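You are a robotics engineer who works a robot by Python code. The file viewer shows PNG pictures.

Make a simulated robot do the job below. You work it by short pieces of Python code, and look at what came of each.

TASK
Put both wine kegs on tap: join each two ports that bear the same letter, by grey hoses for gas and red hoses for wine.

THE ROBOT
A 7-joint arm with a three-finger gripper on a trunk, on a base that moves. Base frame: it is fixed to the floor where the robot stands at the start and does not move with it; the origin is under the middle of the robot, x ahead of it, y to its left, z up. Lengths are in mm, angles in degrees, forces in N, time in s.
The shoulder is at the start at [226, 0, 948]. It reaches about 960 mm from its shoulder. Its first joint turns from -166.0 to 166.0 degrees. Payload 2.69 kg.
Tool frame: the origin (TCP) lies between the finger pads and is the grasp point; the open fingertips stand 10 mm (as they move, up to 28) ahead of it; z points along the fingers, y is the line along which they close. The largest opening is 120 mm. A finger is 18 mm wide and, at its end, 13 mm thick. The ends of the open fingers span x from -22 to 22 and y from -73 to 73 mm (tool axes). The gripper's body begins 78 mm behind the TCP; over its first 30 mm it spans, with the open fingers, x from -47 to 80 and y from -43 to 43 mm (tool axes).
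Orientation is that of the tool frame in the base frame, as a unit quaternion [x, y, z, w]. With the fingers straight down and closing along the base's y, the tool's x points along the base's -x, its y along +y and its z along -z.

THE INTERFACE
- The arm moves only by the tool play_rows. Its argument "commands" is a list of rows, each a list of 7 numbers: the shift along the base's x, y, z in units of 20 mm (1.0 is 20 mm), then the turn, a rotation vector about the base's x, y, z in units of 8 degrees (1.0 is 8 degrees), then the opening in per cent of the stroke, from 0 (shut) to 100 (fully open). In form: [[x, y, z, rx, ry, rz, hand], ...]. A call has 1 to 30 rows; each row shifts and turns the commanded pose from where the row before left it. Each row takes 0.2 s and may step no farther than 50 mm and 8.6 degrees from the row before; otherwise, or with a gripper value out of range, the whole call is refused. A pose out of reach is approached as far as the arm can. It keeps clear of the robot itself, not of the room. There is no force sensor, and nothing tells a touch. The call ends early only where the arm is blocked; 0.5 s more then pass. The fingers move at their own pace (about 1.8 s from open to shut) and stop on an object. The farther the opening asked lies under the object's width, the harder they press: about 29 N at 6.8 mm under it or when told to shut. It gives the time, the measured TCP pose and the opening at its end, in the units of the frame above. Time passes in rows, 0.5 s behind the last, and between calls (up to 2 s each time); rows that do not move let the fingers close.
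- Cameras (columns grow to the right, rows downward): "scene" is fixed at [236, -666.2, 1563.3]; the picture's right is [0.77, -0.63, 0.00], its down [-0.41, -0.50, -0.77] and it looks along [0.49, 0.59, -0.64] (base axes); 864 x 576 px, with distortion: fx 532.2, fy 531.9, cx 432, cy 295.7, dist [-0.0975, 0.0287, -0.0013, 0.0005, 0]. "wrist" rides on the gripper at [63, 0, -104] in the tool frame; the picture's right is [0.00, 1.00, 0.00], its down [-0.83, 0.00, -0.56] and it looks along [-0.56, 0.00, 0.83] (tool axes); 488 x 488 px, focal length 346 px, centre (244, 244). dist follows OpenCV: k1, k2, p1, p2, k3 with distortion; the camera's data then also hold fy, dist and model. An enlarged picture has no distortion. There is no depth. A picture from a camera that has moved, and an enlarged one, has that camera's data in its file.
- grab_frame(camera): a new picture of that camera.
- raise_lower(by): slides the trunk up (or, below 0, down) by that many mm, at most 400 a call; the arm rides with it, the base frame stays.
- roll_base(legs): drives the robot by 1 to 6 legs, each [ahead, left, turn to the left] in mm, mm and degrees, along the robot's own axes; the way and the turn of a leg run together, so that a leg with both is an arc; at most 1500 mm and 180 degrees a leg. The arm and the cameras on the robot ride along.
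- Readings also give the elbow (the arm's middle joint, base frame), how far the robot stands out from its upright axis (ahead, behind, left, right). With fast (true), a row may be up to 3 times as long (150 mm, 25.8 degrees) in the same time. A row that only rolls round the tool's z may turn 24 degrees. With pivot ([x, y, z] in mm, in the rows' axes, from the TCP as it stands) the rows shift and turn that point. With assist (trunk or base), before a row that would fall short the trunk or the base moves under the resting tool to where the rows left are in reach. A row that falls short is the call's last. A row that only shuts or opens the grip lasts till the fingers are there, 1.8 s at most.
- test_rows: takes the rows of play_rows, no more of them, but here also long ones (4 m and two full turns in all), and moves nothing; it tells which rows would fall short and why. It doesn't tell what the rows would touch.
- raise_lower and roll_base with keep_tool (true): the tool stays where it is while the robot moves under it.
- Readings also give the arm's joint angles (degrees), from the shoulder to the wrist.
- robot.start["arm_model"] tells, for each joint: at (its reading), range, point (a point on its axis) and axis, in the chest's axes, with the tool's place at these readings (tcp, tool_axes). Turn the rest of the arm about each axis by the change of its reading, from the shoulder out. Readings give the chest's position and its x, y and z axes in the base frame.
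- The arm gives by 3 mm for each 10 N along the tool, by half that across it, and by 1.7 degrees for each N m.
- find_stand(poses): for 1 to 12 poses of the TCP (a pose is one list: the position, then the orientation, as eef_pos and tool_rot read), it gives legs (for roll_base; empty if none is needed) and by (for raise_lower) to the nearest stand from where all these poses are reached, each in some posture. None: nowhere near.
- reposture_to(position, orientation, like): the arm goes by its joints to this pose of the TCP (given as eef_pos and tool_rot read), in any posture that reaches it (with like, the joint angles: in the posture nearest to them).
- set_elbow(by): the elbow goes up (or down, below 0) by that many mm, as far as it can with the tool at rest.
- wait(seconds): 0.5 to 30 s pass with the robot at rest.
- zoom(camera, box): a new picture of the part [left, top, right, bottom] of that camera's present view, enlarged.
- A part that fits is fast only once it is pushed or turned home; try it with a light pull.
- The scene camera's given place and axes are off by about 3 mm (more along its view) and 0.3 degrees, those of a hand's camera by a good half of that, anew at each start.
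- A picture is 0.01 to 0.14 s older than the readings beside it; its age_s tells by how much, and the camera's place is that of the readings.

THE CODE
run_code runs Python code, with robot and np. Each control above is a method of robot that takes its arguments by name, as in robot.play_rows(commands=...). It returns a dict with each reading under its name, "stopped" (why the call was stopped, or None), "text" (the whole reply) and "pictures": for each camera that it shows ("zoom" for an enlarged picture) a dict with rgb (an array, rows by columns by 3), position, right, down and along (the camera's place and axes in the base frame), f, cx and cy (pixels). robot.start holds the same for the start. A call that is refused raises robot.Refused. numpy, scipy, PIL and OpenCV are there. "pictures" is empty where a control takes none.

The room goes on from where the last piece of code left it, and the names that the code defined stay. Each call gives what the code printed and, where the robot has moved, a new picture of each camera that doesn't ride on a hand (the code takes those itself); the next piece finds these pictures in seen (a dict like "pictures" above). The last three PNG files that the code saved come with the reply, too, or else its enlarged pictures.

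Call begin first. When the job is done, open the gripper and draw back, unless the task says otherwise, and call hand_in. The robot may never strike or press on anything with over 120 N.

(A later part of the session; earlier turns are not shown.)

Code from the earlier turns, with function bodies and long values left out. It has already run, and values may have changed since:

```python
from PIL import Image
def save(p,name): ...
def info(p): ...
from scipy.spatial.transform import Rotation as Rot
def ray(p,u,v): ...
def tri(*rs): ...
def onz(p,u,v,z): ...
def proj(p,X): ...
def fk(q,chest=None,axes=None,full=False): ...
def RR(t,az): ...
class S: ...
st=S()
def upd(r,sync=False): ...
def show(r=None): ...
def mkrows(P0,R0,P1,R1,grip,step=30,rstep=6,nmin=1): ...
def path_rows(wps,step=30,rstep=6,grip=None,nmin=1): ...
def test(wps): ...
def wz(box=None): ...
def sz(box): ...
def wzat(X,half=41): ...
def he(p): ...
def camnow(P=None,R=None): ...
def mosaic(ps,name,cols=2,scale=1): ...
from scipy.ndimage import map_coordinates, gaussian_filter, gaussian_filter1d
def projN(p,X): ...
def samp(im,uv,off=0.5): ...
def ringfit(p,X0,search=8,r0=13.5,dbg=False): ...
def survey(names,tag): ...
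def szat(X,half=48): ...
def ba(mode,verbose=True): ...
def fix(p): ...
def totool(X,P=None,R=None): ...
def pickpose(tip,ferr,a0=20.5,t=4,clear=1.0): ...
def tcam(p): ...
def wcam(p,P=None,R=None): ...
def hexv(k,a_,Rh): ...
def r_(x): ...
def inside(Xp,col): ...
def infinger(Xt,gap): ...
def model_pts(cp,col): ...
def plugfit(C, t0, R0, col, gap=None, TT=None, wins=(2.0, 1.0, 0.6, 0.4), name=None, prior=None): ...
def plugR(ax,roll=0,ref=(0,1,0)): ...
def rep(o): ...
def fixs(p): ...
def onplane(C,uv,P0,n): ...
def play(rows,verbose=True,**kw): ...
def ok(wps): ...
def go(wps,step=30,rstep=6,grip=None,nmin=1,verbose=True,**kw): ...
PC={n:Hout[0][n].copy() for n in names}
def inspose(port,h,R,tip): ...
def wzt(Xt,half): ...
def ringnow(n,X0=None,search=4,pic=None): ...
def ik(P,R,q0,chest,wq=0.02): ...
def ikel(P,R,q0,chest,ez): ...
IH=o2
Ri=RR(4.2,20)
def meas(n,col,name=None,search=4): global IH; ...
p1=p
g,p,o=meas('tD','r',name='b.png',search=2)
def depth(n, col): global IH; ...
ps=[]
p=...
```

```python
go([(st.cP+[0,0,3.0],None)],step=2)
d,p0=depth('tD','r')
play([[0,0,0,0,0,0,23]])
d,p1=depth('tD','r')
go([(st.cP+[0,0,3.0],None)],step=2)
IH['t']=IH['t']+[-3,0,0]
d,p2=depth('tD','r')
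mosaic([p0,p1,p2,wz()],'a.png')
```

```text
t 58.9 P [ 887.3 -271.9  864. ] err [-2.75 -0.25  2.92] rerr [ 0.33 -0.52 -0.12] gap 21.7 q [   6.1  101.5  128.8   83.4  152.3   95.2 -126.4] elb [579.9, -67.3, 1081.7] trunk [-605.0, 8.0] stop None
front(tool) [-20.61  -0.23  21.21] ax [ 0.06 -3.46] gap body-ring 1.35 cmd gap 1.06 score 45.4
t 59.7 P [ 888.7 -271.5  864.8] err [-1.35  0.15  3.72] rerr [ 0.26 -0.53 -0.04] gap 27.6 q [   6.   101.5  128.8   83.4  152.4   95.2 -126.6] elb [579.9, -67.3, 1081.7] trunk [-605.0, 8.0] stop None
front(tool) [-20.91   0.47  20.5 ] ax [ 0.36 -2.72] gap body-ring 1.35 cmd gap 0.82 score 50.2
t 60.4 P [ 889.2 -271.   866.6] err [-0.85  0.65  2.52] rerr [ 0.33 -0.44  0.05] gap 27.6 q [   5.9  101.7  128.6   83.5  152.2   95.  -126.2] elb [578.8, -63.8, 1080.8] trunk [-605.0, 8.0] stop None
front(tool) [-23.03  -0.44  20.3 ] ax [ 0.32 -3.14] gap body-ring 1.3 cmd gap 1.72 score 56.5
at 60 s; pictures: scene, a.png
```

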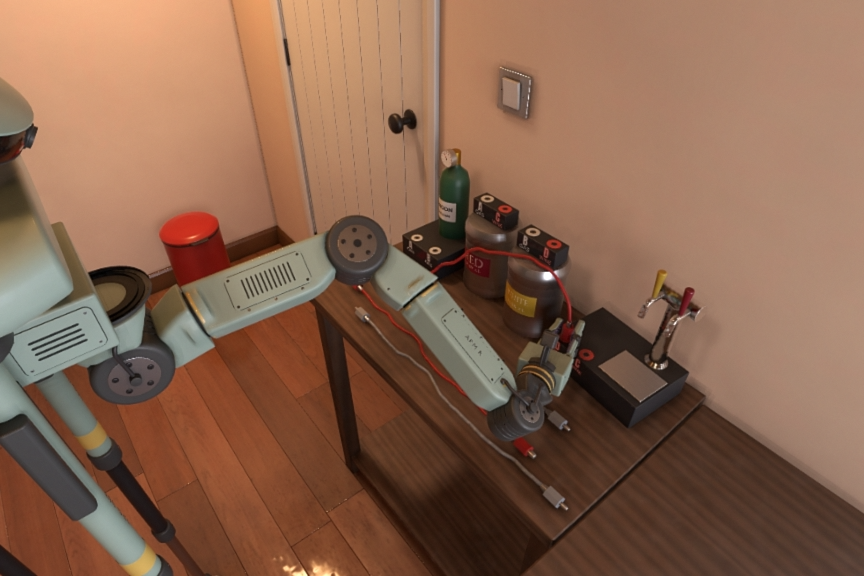

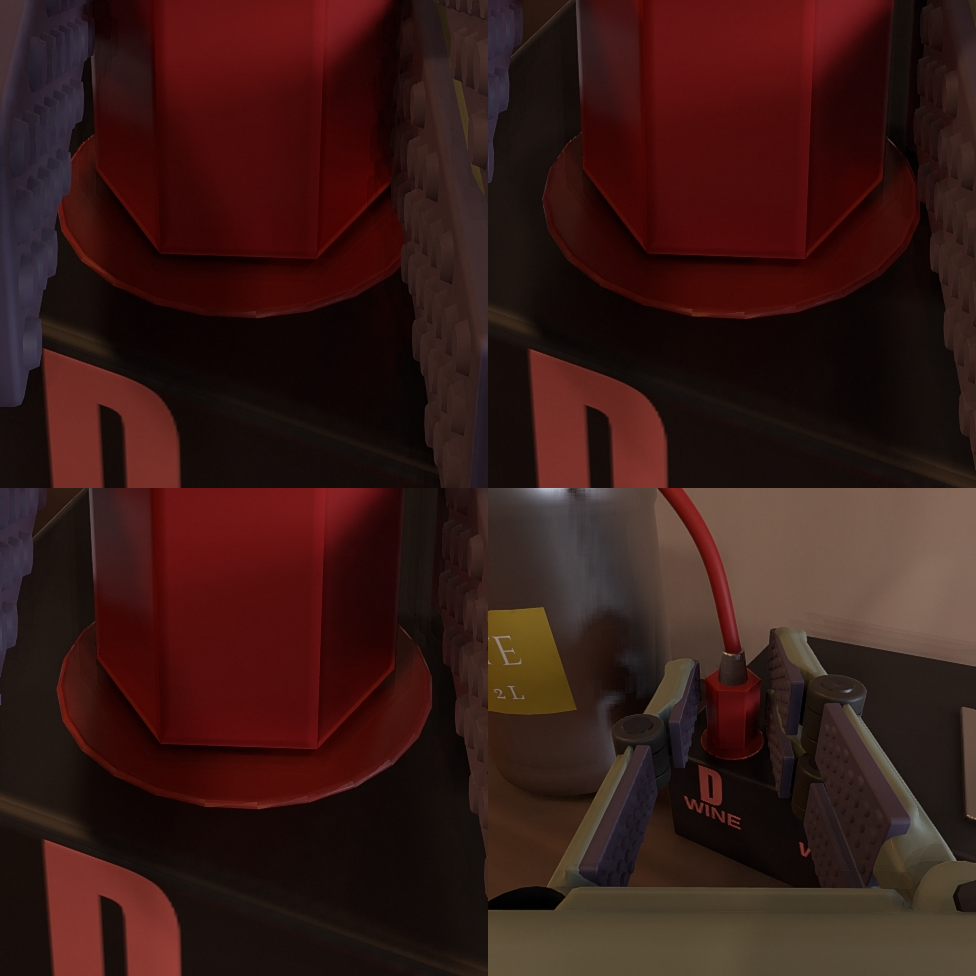

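```python
go([(st.cP+[0,0,0.8],None)],step=2)
play([[0,0,0,0,0,0,0]])
d,p0=depth('tD','r'); P0=st.cP.copy()
go([(P0+[0,0,-3],None)],step=2); d,p1=depth('tD','r')
go([(P0+[0,0,-5.5],None)],step=2); d,p1=depth('tD','r')
go([(P0+[0,0,0],None)],step=2); d,p2=depth('tD','r')
go([(P0+[0,0,2.0],None)],step=2); d,p3=depth('tD','r')
go([(P0+[0,0,-1],None)],step=2); d,p4=depth('tD','r')
mosaic([p0,p1,p3,p4],'a.png')
```

```text
t 60.7 P [ 889.2 -271.   866.5] err [-0.85  0.65  1.62] rerr [ 0.32 -0.44 -0.14] gap 27.6 q [   5.9  101.7  128.6   83.5  152.2   95.  -126.2] elb [578.8, -63.8, 1080.8] trunk [-605.0, 8.0] stop None
t 61.5 P [ 889.3 -271.   866.6] err [-0.75  0.65  1.72] rerr [ 0.31 -0.36 -0.12] gap 21.5 q [   5.9  101.7  128.6   83.6  152.2   95.  -126.3] elb [578.8, -63.8, 1080.8] trunk [-605.0, 8.0] stop None
front(tool) [-22.75  -0.16  19.9 ] ax [-0.02 -3.63] gap body-ring 1.45 cmd gap 2.83 score 54.7
t 62.1 P [ 889.1 -271.   866.5] err [-0.95  0.65  4.62] rerr [ 0.29 -0.69 -0.04] gap 21.5 q [   6.   101.6  128.7   83.4  152.5   95.1 -126.4] elb [576.3, -65.7, 1083.0] trunk [-605.0, 8.0] stop None
front(tool) [-22.8   -0.15  19.95] ax [-0.   -3.57] gap body-ring 1.3 cmd gap -0.22 score 55.5
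t 62.6 P [ 889.2 -271.   866.5] err [-0.85  0.65  7.12] rerr [ 0.26 -0.53 -0.04] gap 21.5 q [   6.   101.5  128.6   83.3  152.4   95.1 -126.3] elb [576.3, -65.7, 1083.0] trunk [-605.0, 8.0] stop None
front(tool) [-22.81  -0.13  19.96] ax [-0.04 -3.57] gap body-ring 1.35 cmd gap -2.73 score 55.9
t 63.4 P [ 889.4 -270.9  866.6] err [-0.65  0.75  1.72] rerr [ 0.25 -0.04 -0.12] gap 21.5 q [   5.8  101.7  128.4   83.5  152.1   94.9 -126.1] elb [578.8, -61.6, 1082.8] trunk [-605.0, 8.0] stop None
front(tool) [-22.73  -0.16  19.85] ax [-0.   -3.61] gap body-ring 1.4 cmd gap 2.85 score 55.9
t 63.8 P [ 889.5 -271.   866.6] err [-0.55  0.65 -0.28] rerr [ 0.25 -0.04 -0.12] gap 21.5 q [   5.8  101.8  128.3   83.6  151.9   94.9 -125.9] elb [577.8, -63.7, 1082.0] trunk [-605.0, 8.0] stop None
front(tool) [-22.81  -0.13  19.95] ax [-0.06 -3.56] gap body-ring 1.45 cmd gap 4.76 score 55.8
t 64.9 P [ 889.4 -271.   866.6] err [-0.65  0.65  2.72] rerr [ 0.28 -0.2   0.04] gap 21.5 q [   5.8  101.6  128.3   83.4  152.1   94.9 -126. ] elb [579.5, -65.2, 1083.5] trunk [-605.0, 8.0] stop None
front(tool) [-22.77  -0.2   19.91] ax [ 0.12 -3.59] gap body-ring 1.45 cmd gap 1.81 score 55.7
at 65 s; pictures: scene, a.png
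```

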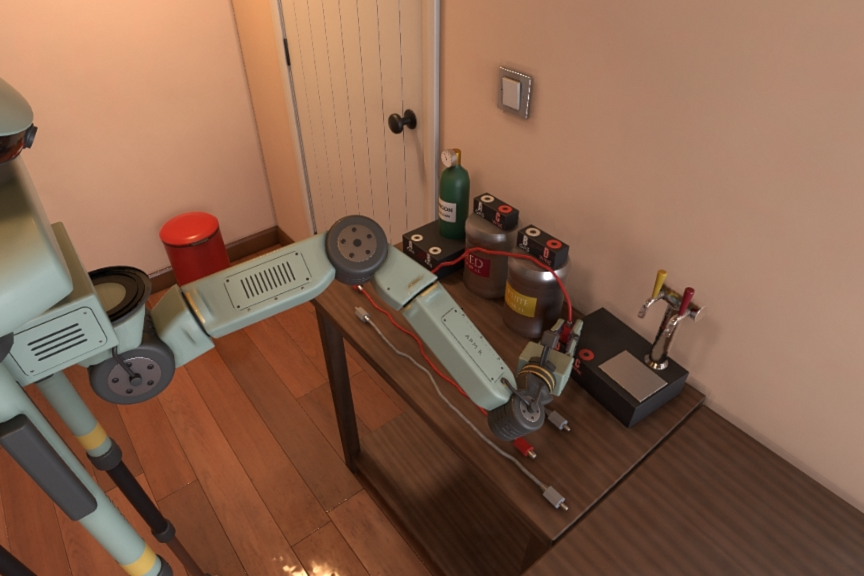

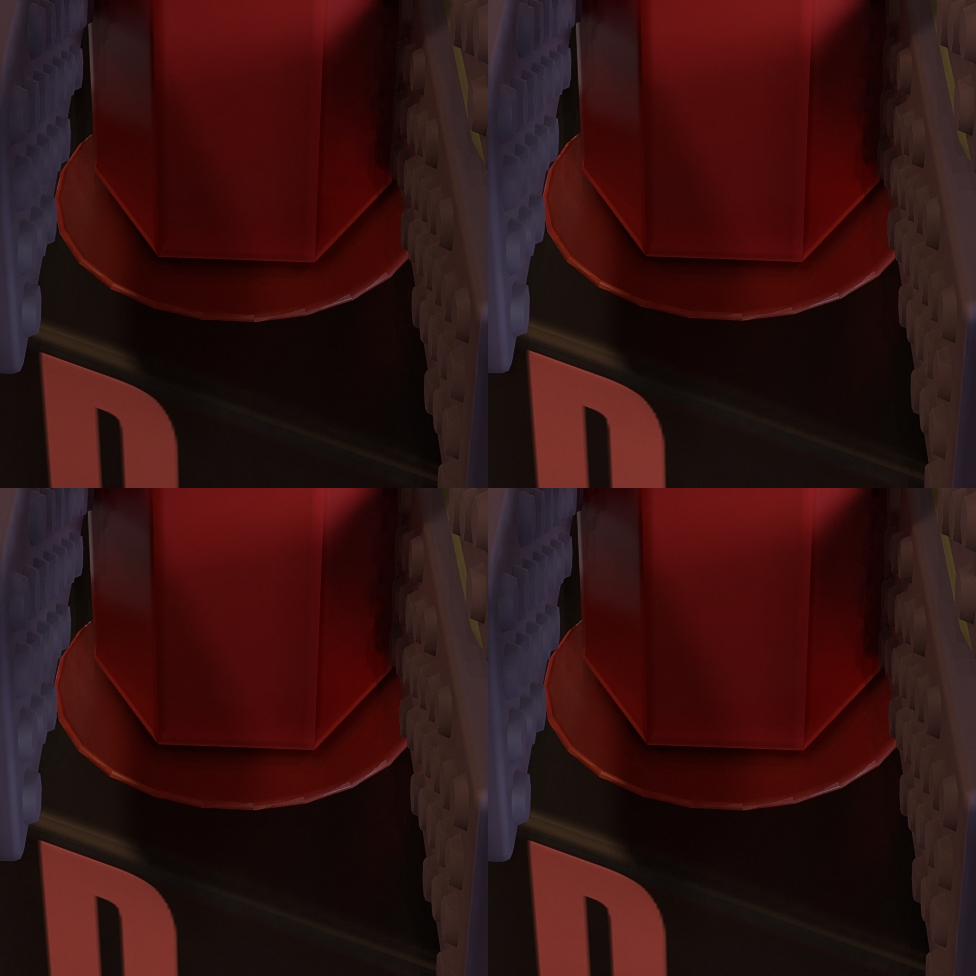

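```python
go([(P0,None)],step=2)
play([[0,0,0,0,0,0,27]])
zb=st.cR[:,2].copy(); zb[2]=0
go([(st.cP-zb*45+[0,0,3],None)],step=12)
go([(st.cP-zb*60+[0,0,90],RR(25,10))],step=25)
go([([720,-250,1050],RR(50,0)),([730,0,1040],RR(56,0))],step=40,rstep=8,grip=100)
a=wz(); save(a,'a.png'); T1=wcam(a); save(sz([330,190,690,480]),'b.png')
```

```text
t 65.3 P [ 889.4 -271.   866.6] err [-0.65  0.65  1.72] rerr [ 0.28 -0.2   0.04] gap 21.5 q [   5.8  101.6  128.4   83.4  152.2   95.  -126. ] elb [579.5, -65.2, 1083.5] trunk [-605.0, 8.0] stop None
t 66.9 P [ 889.3 -271.1  866.7] err [-0.75  0.55  1.82] rerr [ 0.28 -0.2   0.04] gap 32.2 q [   5.8  101.7  128.3   83.5  152.2   95.  -126. ] elb [579.5, -65.2, 1083.5] trunk [-605.0, 8.0] stop None
t 68.1 P [ 847.1 -286.   870.3] err [-0.78  1.    2.42] rerr [ 0.28 -0.2  -0.12] gap 32.2 q [   7.3  103.8  127.6   89.8  149.4  100.8 -127.9] elb [574.1, -71.3, 1092.0] trunk [-605.0, 8.0] stop None
t 69.6 P [ 788.7 -308.2  958. ] err [-2.95 -0.73  0.12] rerr [ 0.25 -0.48 -0.07] gap 32.2 q [  -6.1  112.7  103.9  105.   133.2   93.6 -111.8] elb [565.5, -0.2, 1162.0] trunk [-605.0, 8.0] stop None
t 72.4 P [ 728.2    0.8 1041.3] err [-1.8  0.8  1.3] rerr [ 0.14 -0.44 -0.08] gap 120.0 q [-60.7  99.4  61.5 119.5  97.5  92.9 -58.9] elb [424.6, 291.4, 1103.2] trunk [-605.0, 8.0] stop None
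at 72 s; pictures: scene, a.png, b.png
```

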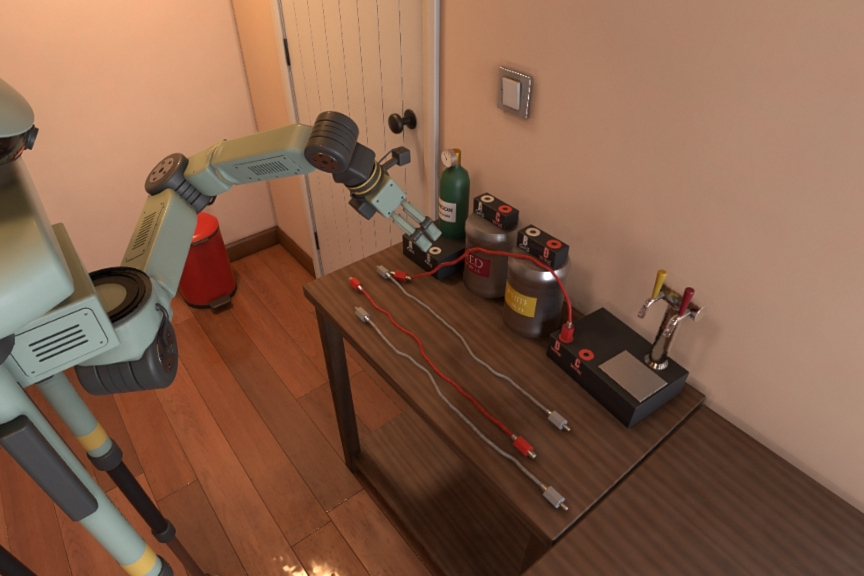

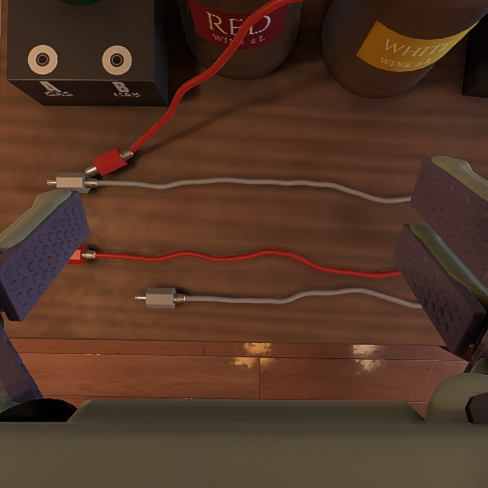

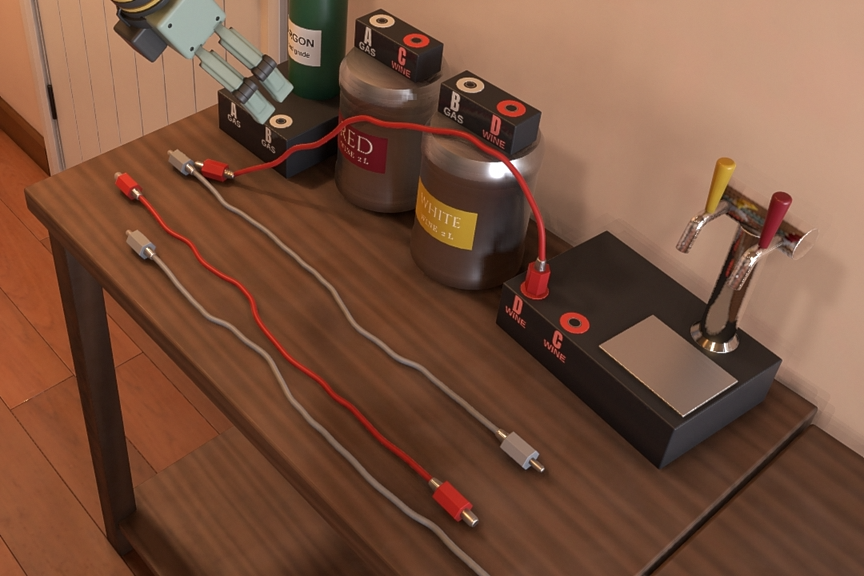

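```python
TZ=780.3
go([([790,120,960],RR(56,0))],step=40,rstep=8)
a=wzt(st.cR.T@(np.array([810,140,790])-st.cP),70); T2=wcam(a); b=szat([810,140,790],32)
save(a,'a.png'); save(b,'b.png')
```

```text
t 73.7 P [789.  120.7 961. ] err [-1.   0.7  1. ] rerr [-0.04 -0.19 -0.25] gap 120.0 q [-69.5  89.2  70.2 111.2 105.7  82.5 -40.1] elb [382.9, 327.1, 1034.8] trunk [-605.0, 8.0] stop None
at 74 s; pictures: scene, a.png, b.png
```

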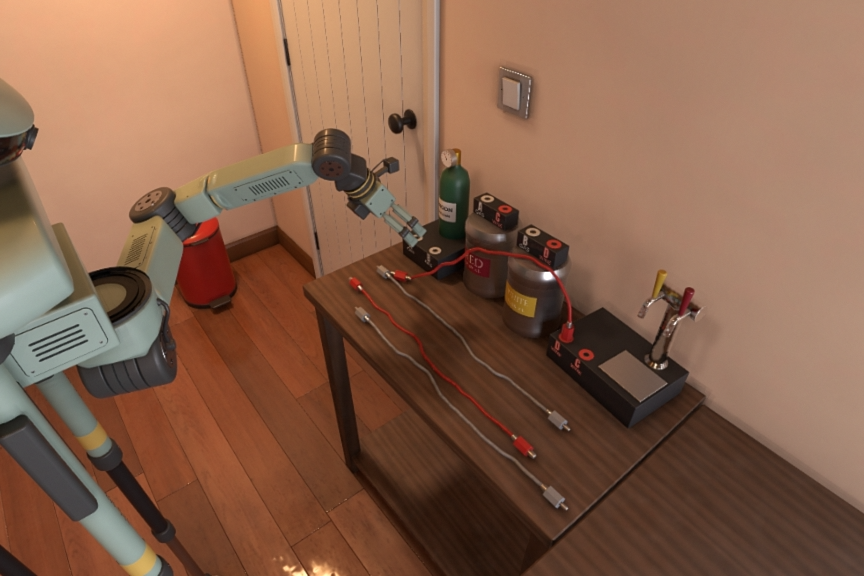

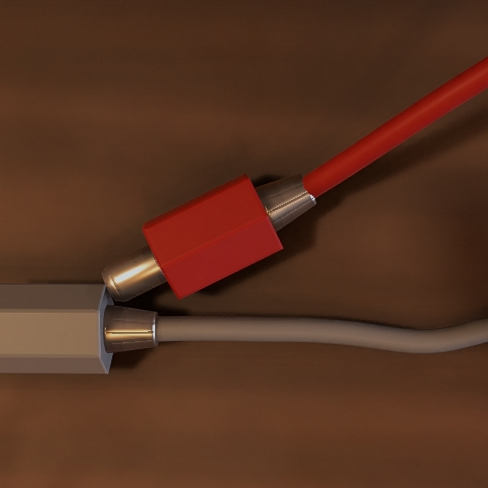

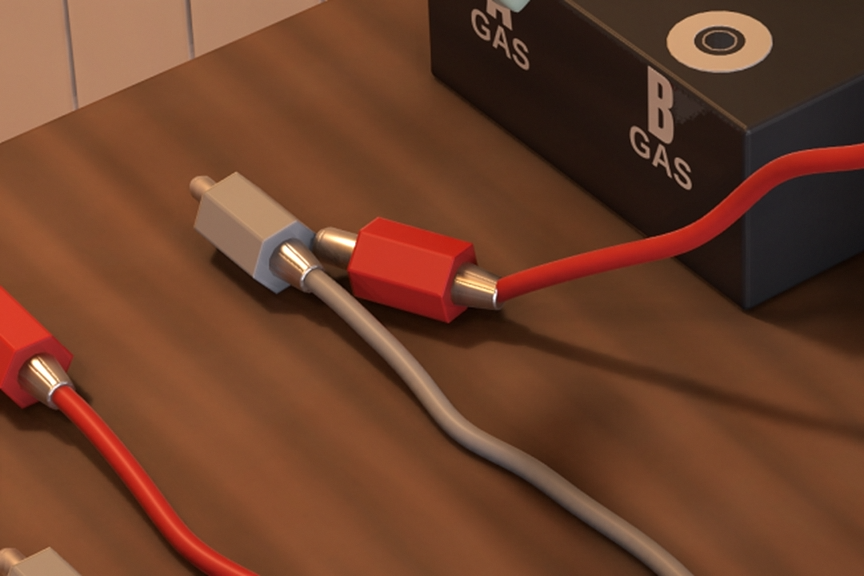

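```python
def fit_table(C,uv_tip,uv_fer,col,name=None,z=None,**kw):
    z=TZ+9.6 if z is None else z
    A_=onz(C,*uv_tip,z);B_=onz(C,*uv_fer,z); u=(B_-A_)/np.linalg.norm(B_-A_); t=(A_+B_)/2-13*u
    R=plugR(u,0,ref=np.cross(u,[0,0,1]))
    o=plugfit(C,t,R,col,name=name,**kw)
    print('len',np.linalg.norm(B_-A_),'front',o['t'],'ax',o['ax'],'az',np.degrees(np.arctan2(o['ax'][1],o['ax'][0])),'vertex dir z',o['R'][2,0],'mad',o['mad'],o['n'])
    return o
o=fit_table(T2,(108,286),(310,191),'r',name='a.png')
def pick_from(o,a0=21.2,t=4,clear=0.3):
    u=o['ax'].copy();u[2]=0;u/=np.linalg.norm(u)
    return pickpose(o['t']-14*u,o['t']+40*u,a0,t,clear)+(u,)
Pk,Rk,u=pick_from(o); print(Pk,u)
wps=[([790,125,940],RR(85,-40)),(Pk+u*30+[0,0,60],Rk)]
print(ok(wps+[(Pk,Rk)]))
```

```text
len 53.96261829206489 front [805.65 159.96 790.28] ax [ 0.45 -0.9   0.01] az -63.53900791672599 vertex dir z 0.22977156145617325 mad 0.057666756125609314 155
[815.72 139.73 810.07] [ 0.45 -0.9   0.  ]
True
at 74 s; pictures: scene, a.png
```

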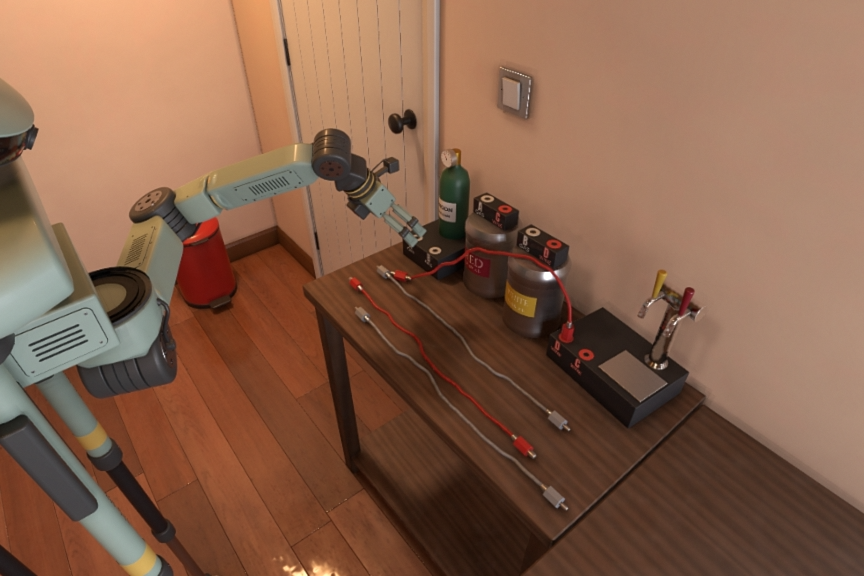

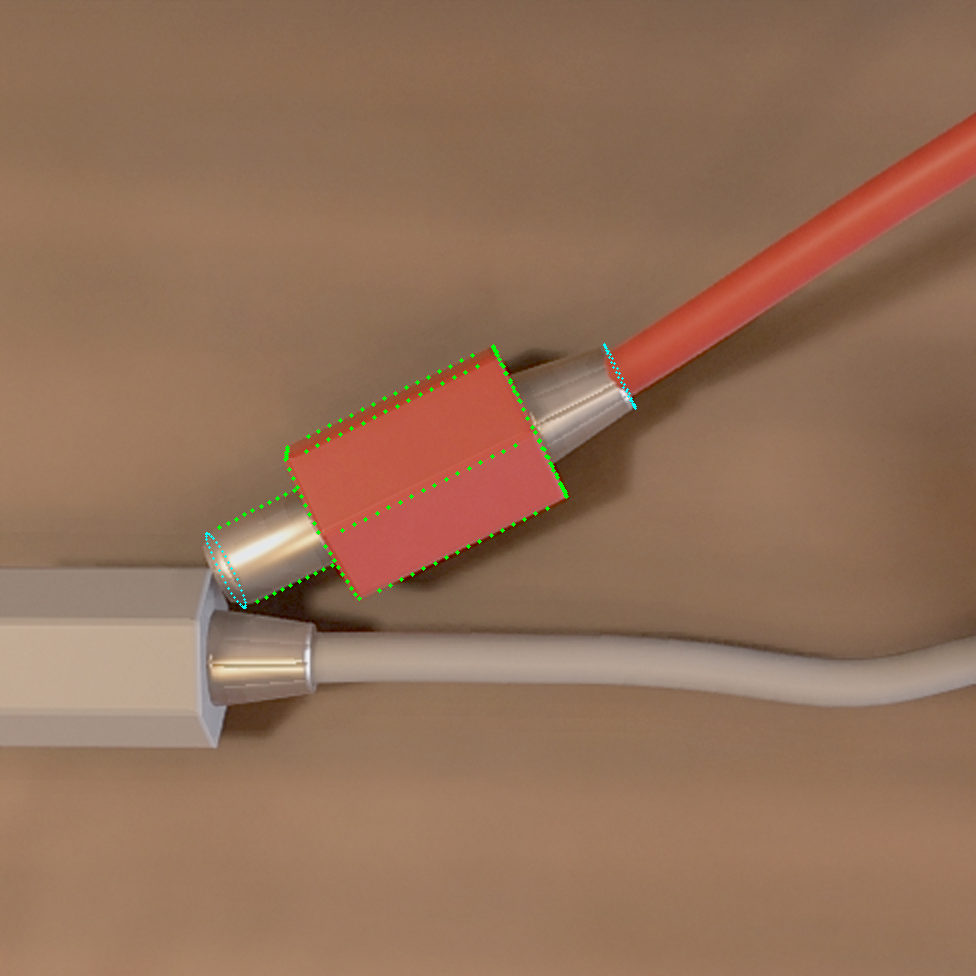

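```python
TP=o
go(wps,step=25,rstep=7,grip=24)
go([(Pk+u*30+[0,0,22],Rk)],step=12)
def refit(o,col,name=None,half=80,**kw):
    a=wzt(st.cR.T@(o['t']+14*o['ax']-st.cP),half); C=wcam(a)
    o=plugfit(C,o['t'],o['R'],col,gap=st.r['finger_gap'],TT=(st.cP,st.cR),name=name,**kw)
    ft=st.cR.T@(o['t']-st.cP); at=st.cR.T@o['ax']
    print('front',o['t'],'ax',o['ax'],'az',round(np.degrees(np.arctan2(o['ax'][1],o['ax'][0])),1),'vz',round(o['R'][2,0],2),'| tool',ft,np.degrees(np.arcsin(at[1:])),'mad',round(o['mad'],3),o['n'])
    return o
TP=refit(TP,'r','a.png',wins=(3,2,1,.6,.4)); save(szat([820,130,800],40),'b.png')
```

```text
t 76.6 P [826.8 113.5 871.7] err [-2.29  0.63  1.63] rerr [-0.33 -0.02  0.04] gap 29.2 q [-45.8  96.   85.5  72.6  87.8  99.1  36.5] elb [503.3, 232.6, 1065.6] trunk [-605.0, 8.0] stop None
t 77.8 P [826.3 113.5 833.5] err [-2.79  0.63  1.43] rerr [-0.27  0.08 -0.11] gap 29.2 q [-46.1  93.2  87.7  73.6  89.6  96.3  36.1] elb [501.4, 234.7, 1047.9] trunk [-605.0, 8.0] stop None
front [807.2  159.57 790.27] ax [ 0.45 -0.89 -0.01] az -63.2 vz 0.27 | tool [-48.51  -1.21  45.29] [-0.32 -3.62] mad 0.068 137
at 78 s; pictures: scene, a.png, b.png
```

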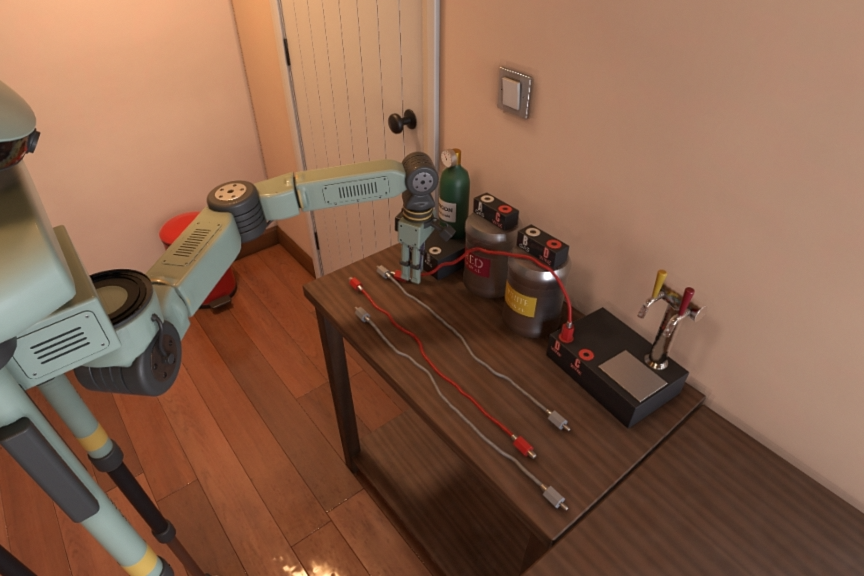

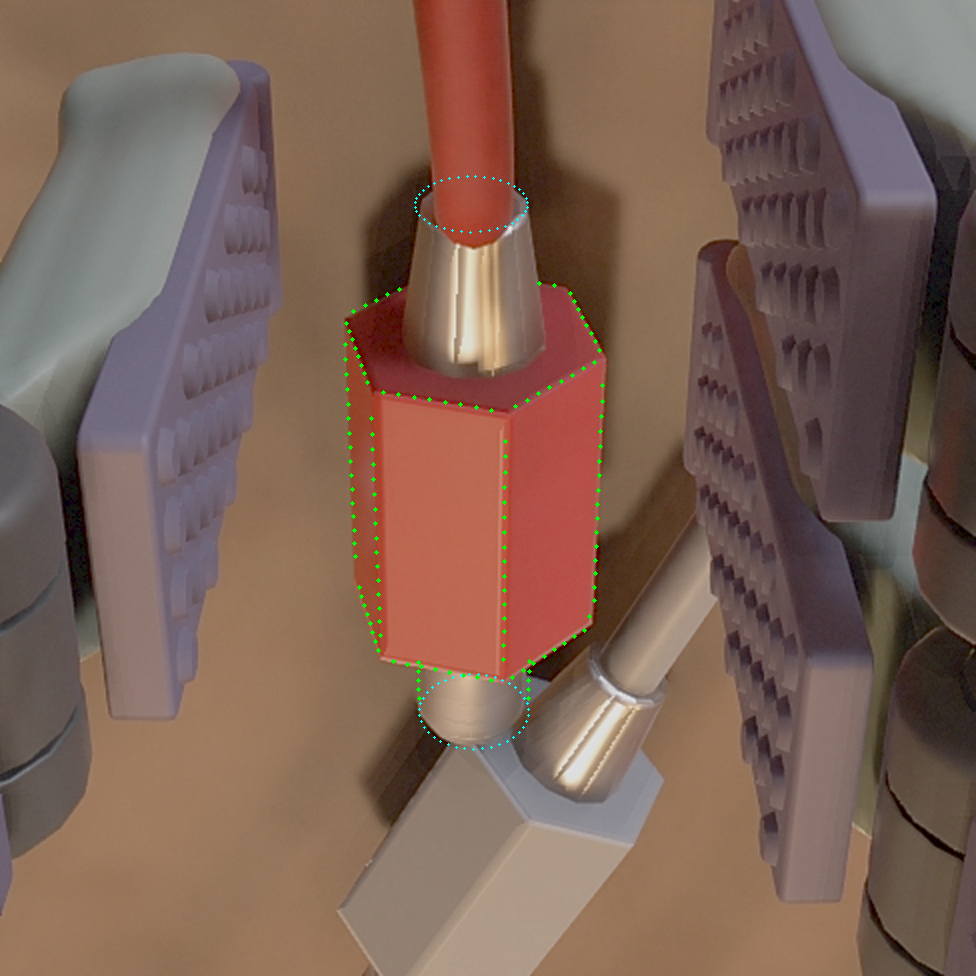

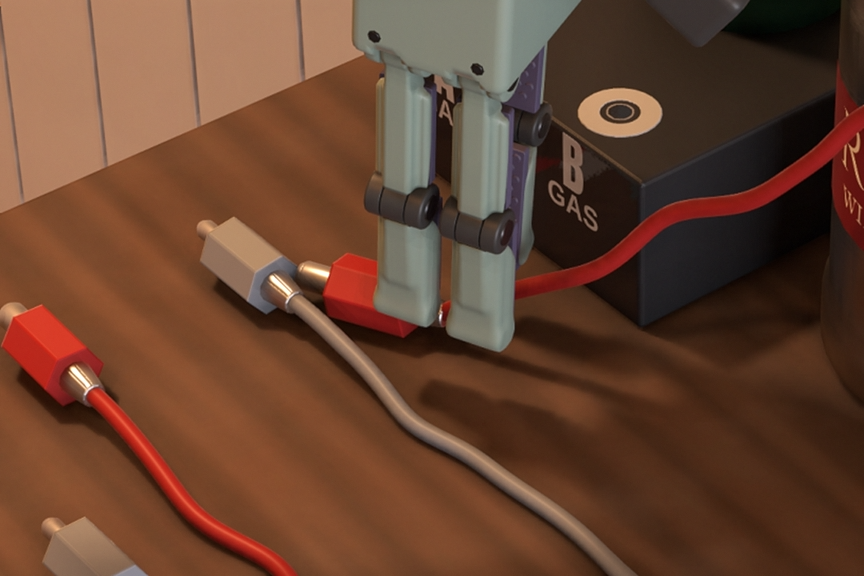

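```python
Pk,Rk,u=pick_from(TP)
go([(Pk+u*30+[0,0,22],Rk),(Pk+u*30+[0,0,0.8],Rk)],step=8)
go([(Pk+[0,0,0.8],Rk)],step=4)
TP=refit(TP,'r','a.png',wins=(4,3,2,1,.6,.4)); save(szat([820,130,800],40),'b.png')
```

```text
t 79.1 P [828.8 112.9 813.3] err [-2.1   0.3   2.43] rerr [-0.18  0.02 -0.43] gap 29.2 q [-45.9  91.7  88.9  73.4  90.7  94.7  36.1] elb [500.3, 233.8, 1038.9] trunk [-605.0, 8.0] stop None
t 80.9 P [816.6 139.8 813.9] err [-0.78  0.41  3.03] rerr [-0.33 -0.02 -0.43] gap 29.2 q [-49.9  91.9  88.9  76.   90.6  94.6  37.5] elb [486.7, 252.8, 1037.0] trunk [-605.0, 8.0] stop None
front [806.91 160.13 788.19] ax [ 0.45 -0.89  0.02] az -63.2 vz 0.28 | tool [-21.6    0.01  24.24] [-0.07 -5.15] mad 0.101 137
at 81 s; pictures: scene, a.png, b.png
```

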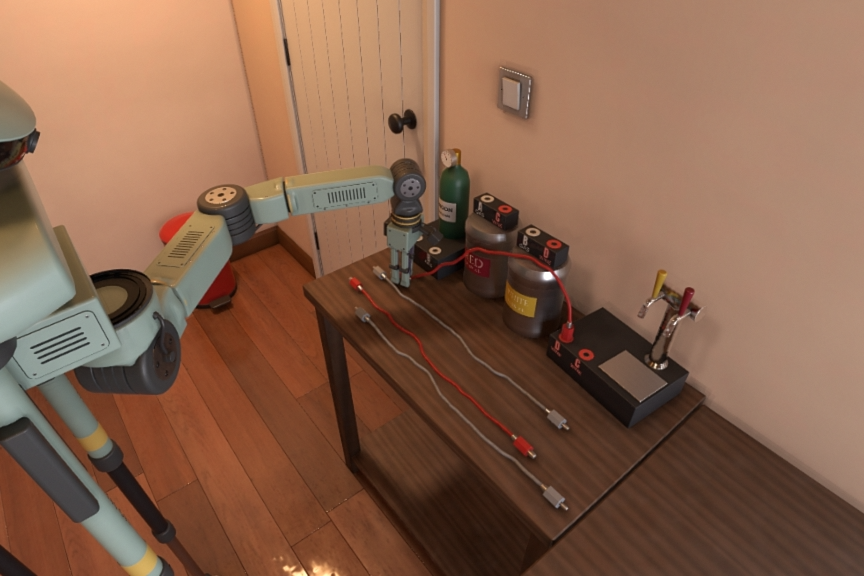

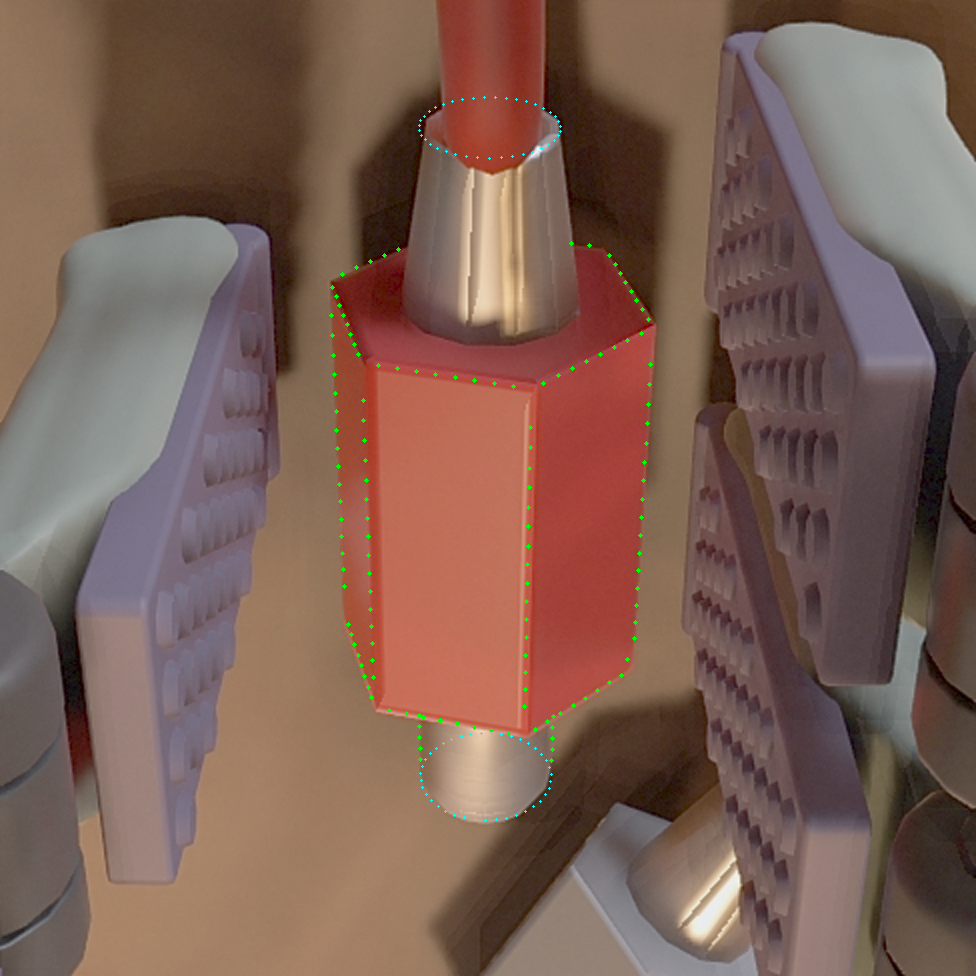

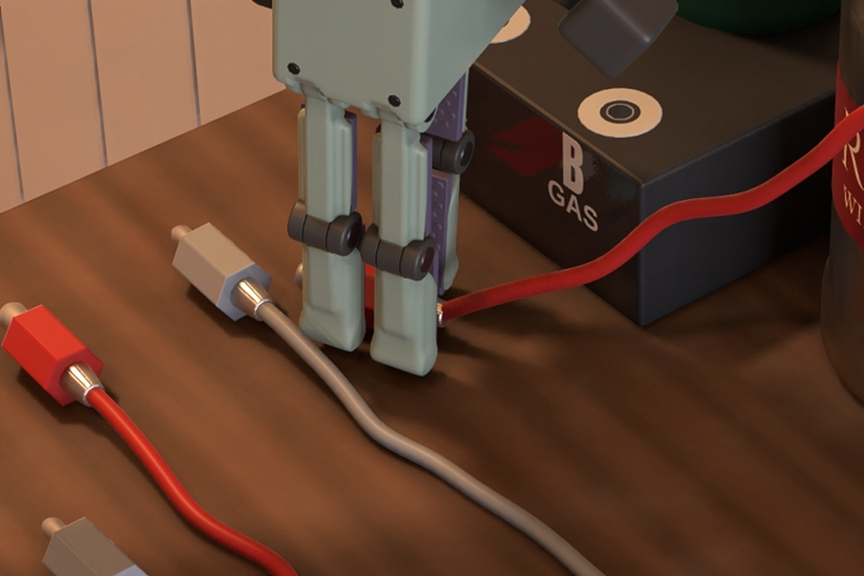

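```python
go([(st.cP+[0,0,-2.0],None)],step=4)
TP=refit(TP,'r',wins=(3,2,1,.6,.4))
play([[0,0,0,0,0,0,0]])
def inhand(t0,R0,col,name=None,rolls=(-30,-15,0,15),wins=(2,1,.6,.4)):
    a=wz([170,135,330,295]); best=None
    for r in rolls:
        o=plugfit(tcam(a),t0,R0@Rot.from_rotvec([0,0,np.radians(r)]).as_matrix(),col,gap=st.r['finger_gap'],wins=wins)
        sc=o['mad']+0.3*(1-o['n']/o['nv'])
        if best is None or sc<best[0]: best=(sc,o)
    o=best[1]; rep(o)
    if name: Image.fromarray(o['img']).save(name)
    return o
IH=inhand(st.cR.T@(TP['t']-st.cP),st.cR.T@TP['R'],'r','a.png')
```

```text
t 81.7 P [815.7 139.6 810.6] err [-1.68  0.21  1.73] rerr [-0.27  0.08 -0.27] gap 29.2 q [-49.9  91.7  89.1  76.   90.8  94.4  37.5] elb [484.9, 253.8, 1037.3] trunk [-605.0, 8.0] stop None
front [806.94 160.05 789.45] ax [ 0.45 -0.89  0.  ] az -63.2 vz 0.28 | tool [-21.75   0.02  20.98] [-0.   -4.28] mad 0.076 138
t 82.7 P [815.7 139.7 810.4] err [-1.68  0.31  1.53] rerr [-0.27  0.08 -0.27] gap 21.4 q [-49.9  91.7  89.1  76.   90.8  94.4  37.5] elb [484.9, 253.8, 1037.3] trunk [-605.0, 8.0] stop None
front [-21.94  -0.19  20.8 ] tip [-35.9   -0.21  21.74] ax deg (y,z) [ 0.09 -3.84] roll -13.9 n 127 127 mad 0.054
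at 83 s; pictures: scene, a.png
```

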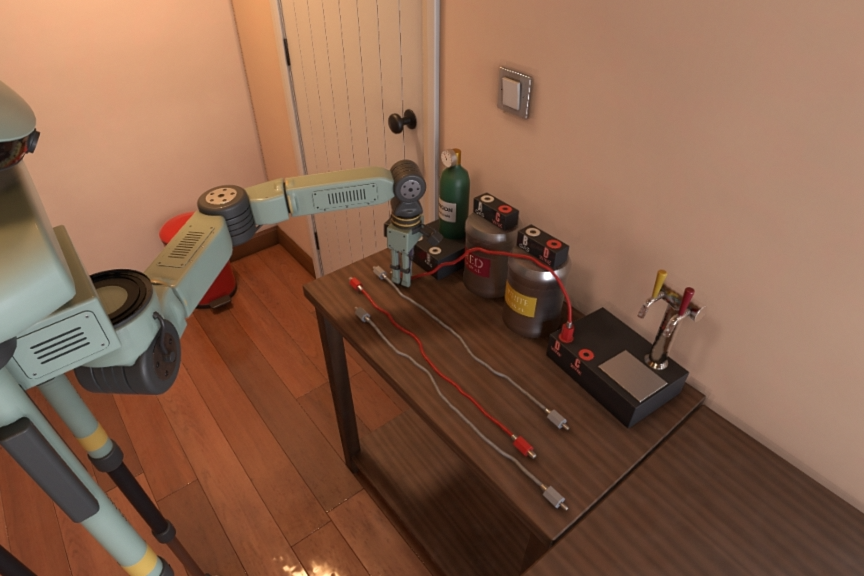

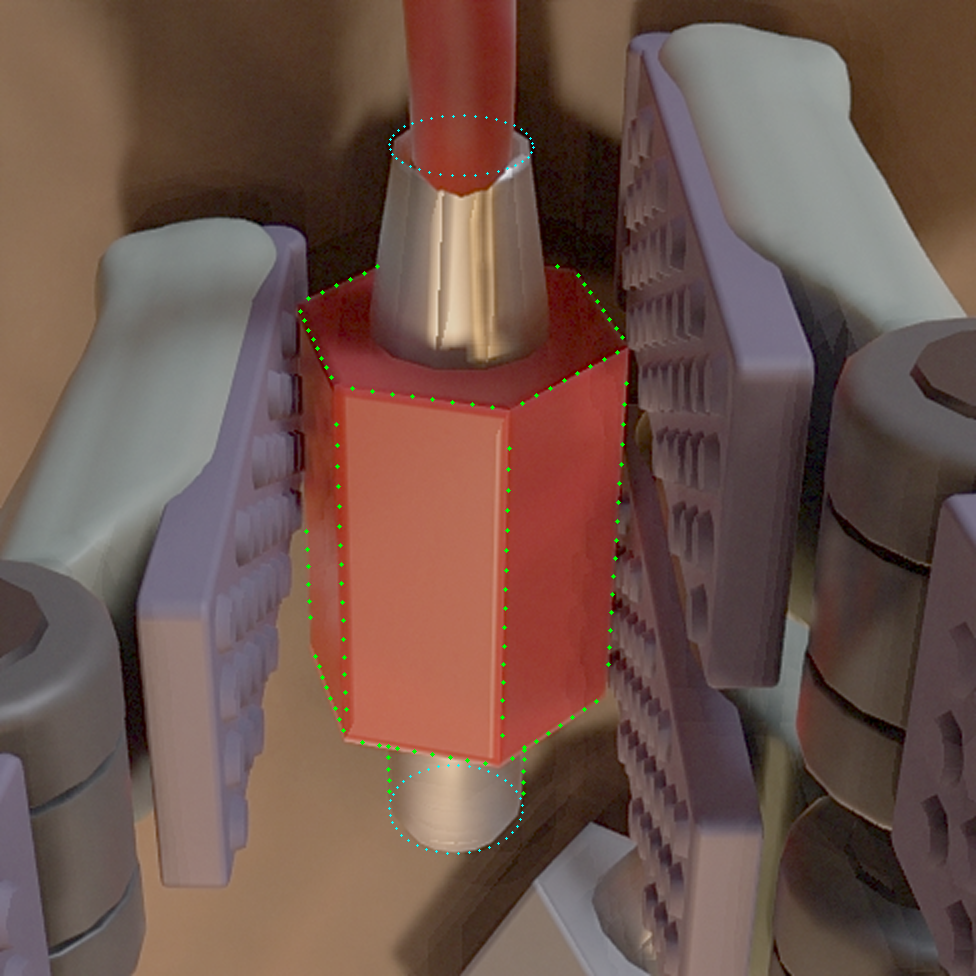

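```python
ch=np.array(st.r['chest position'])
q0=np.array([-30,100,90,100,150,70,-80.])
for n in ('kD','kA'):
  for az in (-20,0,20):
    R=RR(4,az); P=inspose(PC[n],-13,R,IH['tip'])
    for dz in (0,-120):
        for ez in (1030,1080,1130):
            q,e,el=ikel(P,R,q0,ch+[0,0,dz],ez+dz*0.5); print(n,az,dz,q.round(),round(e,1),el.round())
go([(st.cP+[0,0,25],None)],step=10)
go([([810,110,900],RR(75,-45)),([810,60,1000],RR(45,-20)),([820,0,1070],RR(15,0))],step=20,rstep=5)
IH=inhand(IH['t'],IH['R'],'r',rolls=(0,)); save(wz(),'a.png')
```

```text
kD -20 0 [-43.  91.  90. 106. 173.  43. -86.] 0.0 [ 512.  221. 1030.]
kD -20 0 [-43. 100.  96. 106. 176.  42. -98.] 0.0 [ 511.  216. 1080.]
kD -20 0 [ -41.  108.  103.  106.  179.   42. -112.] 0.0 [ 507.  201. 1130.]
kD -20 -120 [-43.  99.  79. 102. 153.  43. -73.] 0.0 [510. 213. 970.]
kD -20 -120 [-44. 108.  86. 102. 155.  40. -85.] 0.0 [ 497.  210. 1020.]
kD -20 -120 [-44. 118.  93. 102. 159.  36. -99.] 0.0 [ 481.  195. 1070.]
kD 0 0 [-32.  91.  90. 104. 175.  72. -89.] 0.0 [ 549.  162. 1030.]
kD 0 0 [-32. 100.  97. 104. 171.  71. -98.] 0.0 [ 547.  157. 1080.]
kD 0 0 [ -30.  108.  104.  104.  167.   69. -107.] 0.0 [ 541.  143. 1130.]
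kD 0 -120 [-31.  99.  79. 101. 161.  72. -80.] 0.0 [546. 155. 970.]
kD 0 -120 [-33. 108.  86. 101. 157.  69. -89.] 0.0 [ 532.  154. 1020.]
kD 0 -120 [-33. 118.  94. 101. 153.  65. -98.] 0.0 [ 514.  142. 1070.]
kD 20 0 [-19.  91.  90.  93. 175.  94. -90.] 0.0 [ 578.   81. 1030.]
kD 20 0 [-18. 100.  98.  93. 166.  93. -99.] 0.0 [ 575.   76. 1080.]
kD 20 0 [ -16.  109.  108.   93.  157.   90. -108.] 0.0 [ 566.   61. 1130.]
kD 20 -120 [-18. 100.  81.  89. 167.  94. -81.] 0.0 [574.  73. 970.]
kD 20 -120 [-18. 109.  90.  89. 157.  91. -90.] 0.0 [ 561.   73. 1020.]
kD 20 -120 [-17. 118. 101.  89. 148.  87. -99.] 0.0 [ 542.   62. 1070.]
kA -20 0 [-64.  91.  90. 100. 165.  17. -77.] 0.0 [ 418.  306. 1030.]
kA -20 0 [ -63.  100.   97.  100.  188.   16. -108.] 0.0 [ 419.  301. 1080.]
kA -20 0 [ -61.  109.  105.  100.  208.   19. -137.] 0.0 [ 422.  285. 1130.]
kA -20 -120 [-63. 100.  80.  96. 130.  20. -50.] 0.0 [419. 298. 970.]
kA -20 -120 [-64. 109.  88.  96. 144.  13. -74.] 0.0 [ 409.  289. 1020.]
kA -20 -120 [ -63.  118.   97.   96.  180.   10. -119.] 0.0 [ 401.  269. 1070.]
kA 0 0 [-57.  91.  90. 106. 174.  49. -87.] 0.0 [ 451.  283. 1030.]
kA 0 0 [-57. 100.  96. 106. 175.  48. -98.] 0.0 [ 451.  278. 1080.]
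kA 0 0 [ -55.  108.  103.  106.  176.   47. -110.] 0.0 [ 451.  262. 1130.]
kA 0 -120 [-56.  99.  79. 103. 155.  49. -75.] 0.0 [451. 275. 970.]
kA 0 -120 [-58. 108.  86. 103. 156.  46. -86.] 0.0 [ 438.  269. 1020.]
kA 0 -120 [-58. 118.  93. 103. 157.  42. -99.] 0.0 [ 427.  251. 1070.]
kA 20 0 [-45.  91.  90. 102. 175.  77. -89.] 0.0 [ 504.  231. 1030.]
kA 20 0 [-45. 100.  97. 102. 170.  76. -98.] 0.0 [ 503.  226. 1080.]
kA 20 0 [ -43.  108.  105.  102.  165.   74. -107.] 0.0 [ 501.  210. 1130.]
kA 20 -120 [-45.  99.  80.  99. 163.  77. -80.] 0.0 [503. 223. 970.]
kA 20 -120 [-46. 108.  87.  99. 157.  74. -89.] 0.0 [ 490.  219. 1020.]
kA 20 -120 [-45. 118.  95.  99. 152.  70. -98.] 0.0 [ 476.  202. 1070.]
t 83.8 P [816.3 139.6 834.6] err [-1.08  0.21  0.73] rerr [-0.18  0.02 -0.43] gap 21.4 q [-49.7  93.5  87.8  75.5  89.3  96.1  37.8] elb [486.0, 250.1, 1049.8] trunk [-605.0, 8.0] stop None
t 88.6 P [ 819.3   -0.5 1071.8] err [-0.7 -0.5  1.8] rerr [-0.11 -0.05 -0.23] gap 21.4 q [-61.5  86.3  69.6 127.6 147.9  73.7 -65.4] elb [425.8, 301.5, 1015.4] trunk [-605.0, 8.0] stop None
front [-21.67  -0.29  20.5 ] tip [-35.62  -0.37  21.57] ax deg (y,z) [ 0.33 -4.4 ] roll -14.2 n 125 125 mad 0.044
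at 89 s; pictures: scene, a.png
```

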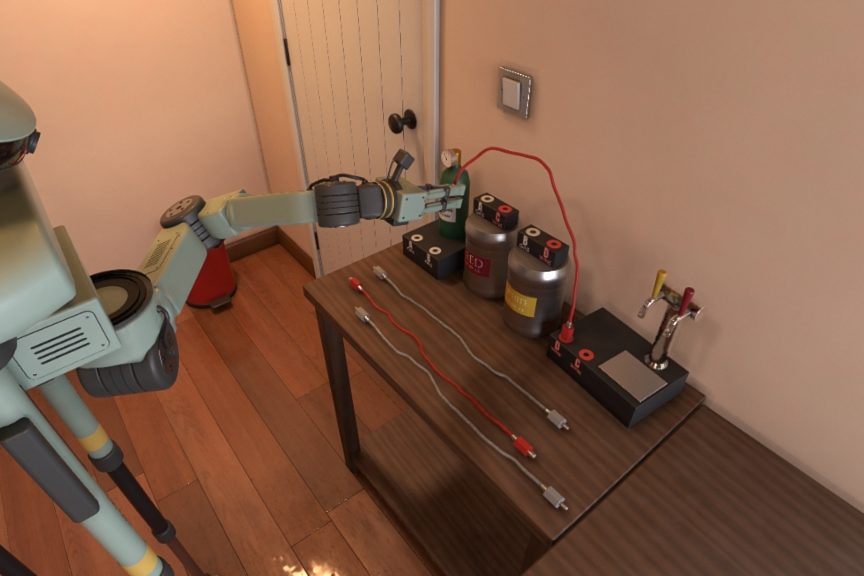

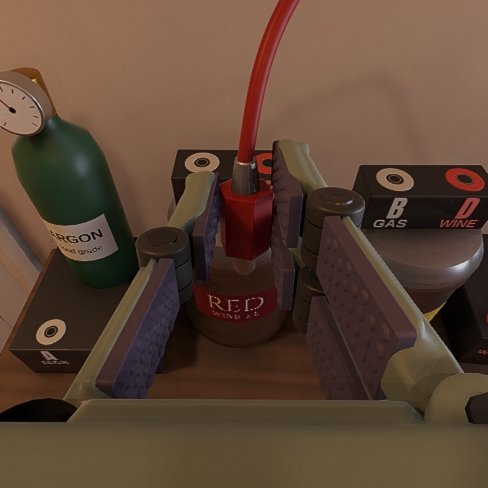

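```python
def trunk(by):
    r=robot.raise_lower(by=by,keep_tool=True); upd(r); show()
    if not r['text'].startswith('time_s') or r['stopped']: print(r['text'])
    # a row of zeros shows whether the command was kept
    play([[0,0,0,0,0,0,st.grip]])
trunk(-170)
Ri=RR(4,0)
Ph=inspose(PC['kD'],25,Ri,IH['tip'])
go([([870,-120,1065],RR(8,0)),(Ph+[-5,0,12],Ri),(Ph,Ri)],step=15,rstep=4)
g,p,o=meas('kD','r',name='b.png',search=6)
mosaic([wz(),p],'a.png')
```

```text
t 92.2 P [ 818.5   -0.2 1072.6] err [-1.5 -0.2  2.6] rerr [ 0.37 -0.14 -0.29] gap 21.4 q [-56.5 101.4  52.9 112.9 127.8  77.6 -56. ] elb [441.5, 273.3, 949.0] trunk [-435.0, 178.0] stop None
t 92.5 P [ 818.8    0.2 1072.7] err [-1.2  0.2  2.7] rerr [ 0.37 -0.14 -0.29] gap 21.4 q [-56.5 101.4  53.  112.9 127.9  77.6 -56. ] elb [441.5, 273.3, 949.0] trunk [-435.0, 178.0] stop None
t 95.9 P [ 928.4 -170.1 1052.7] err [ 0.  -0.1  0.8] rerr [ 0.16 -0.44 -0.01] gap 21.4 q [-29.2 104.1  71.6  94.6 154.2  72.  -71. ] elb [546.7, 140.1, 955.9] trunk [-435.0, 178.0] stop None
kD on plane [ 947.36 -170.3   989.86] r 13.838 n 90 by size [ 947.72 -170.3   989.46]
front [-22.01  -0.3   20.77] tip [-35.98  -0.39  21.71] ax deg (y,z) [ 0.36 -3.85] roll -14.2 n 125 127 mad 0.045
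tip world [ 947.54 -169.61 1014.5 ] axis world [ 0.15 -0.36] tip-port [-0.18  0.69 25.04]
at 96 s; pictures: scene, b.png, a.png
```

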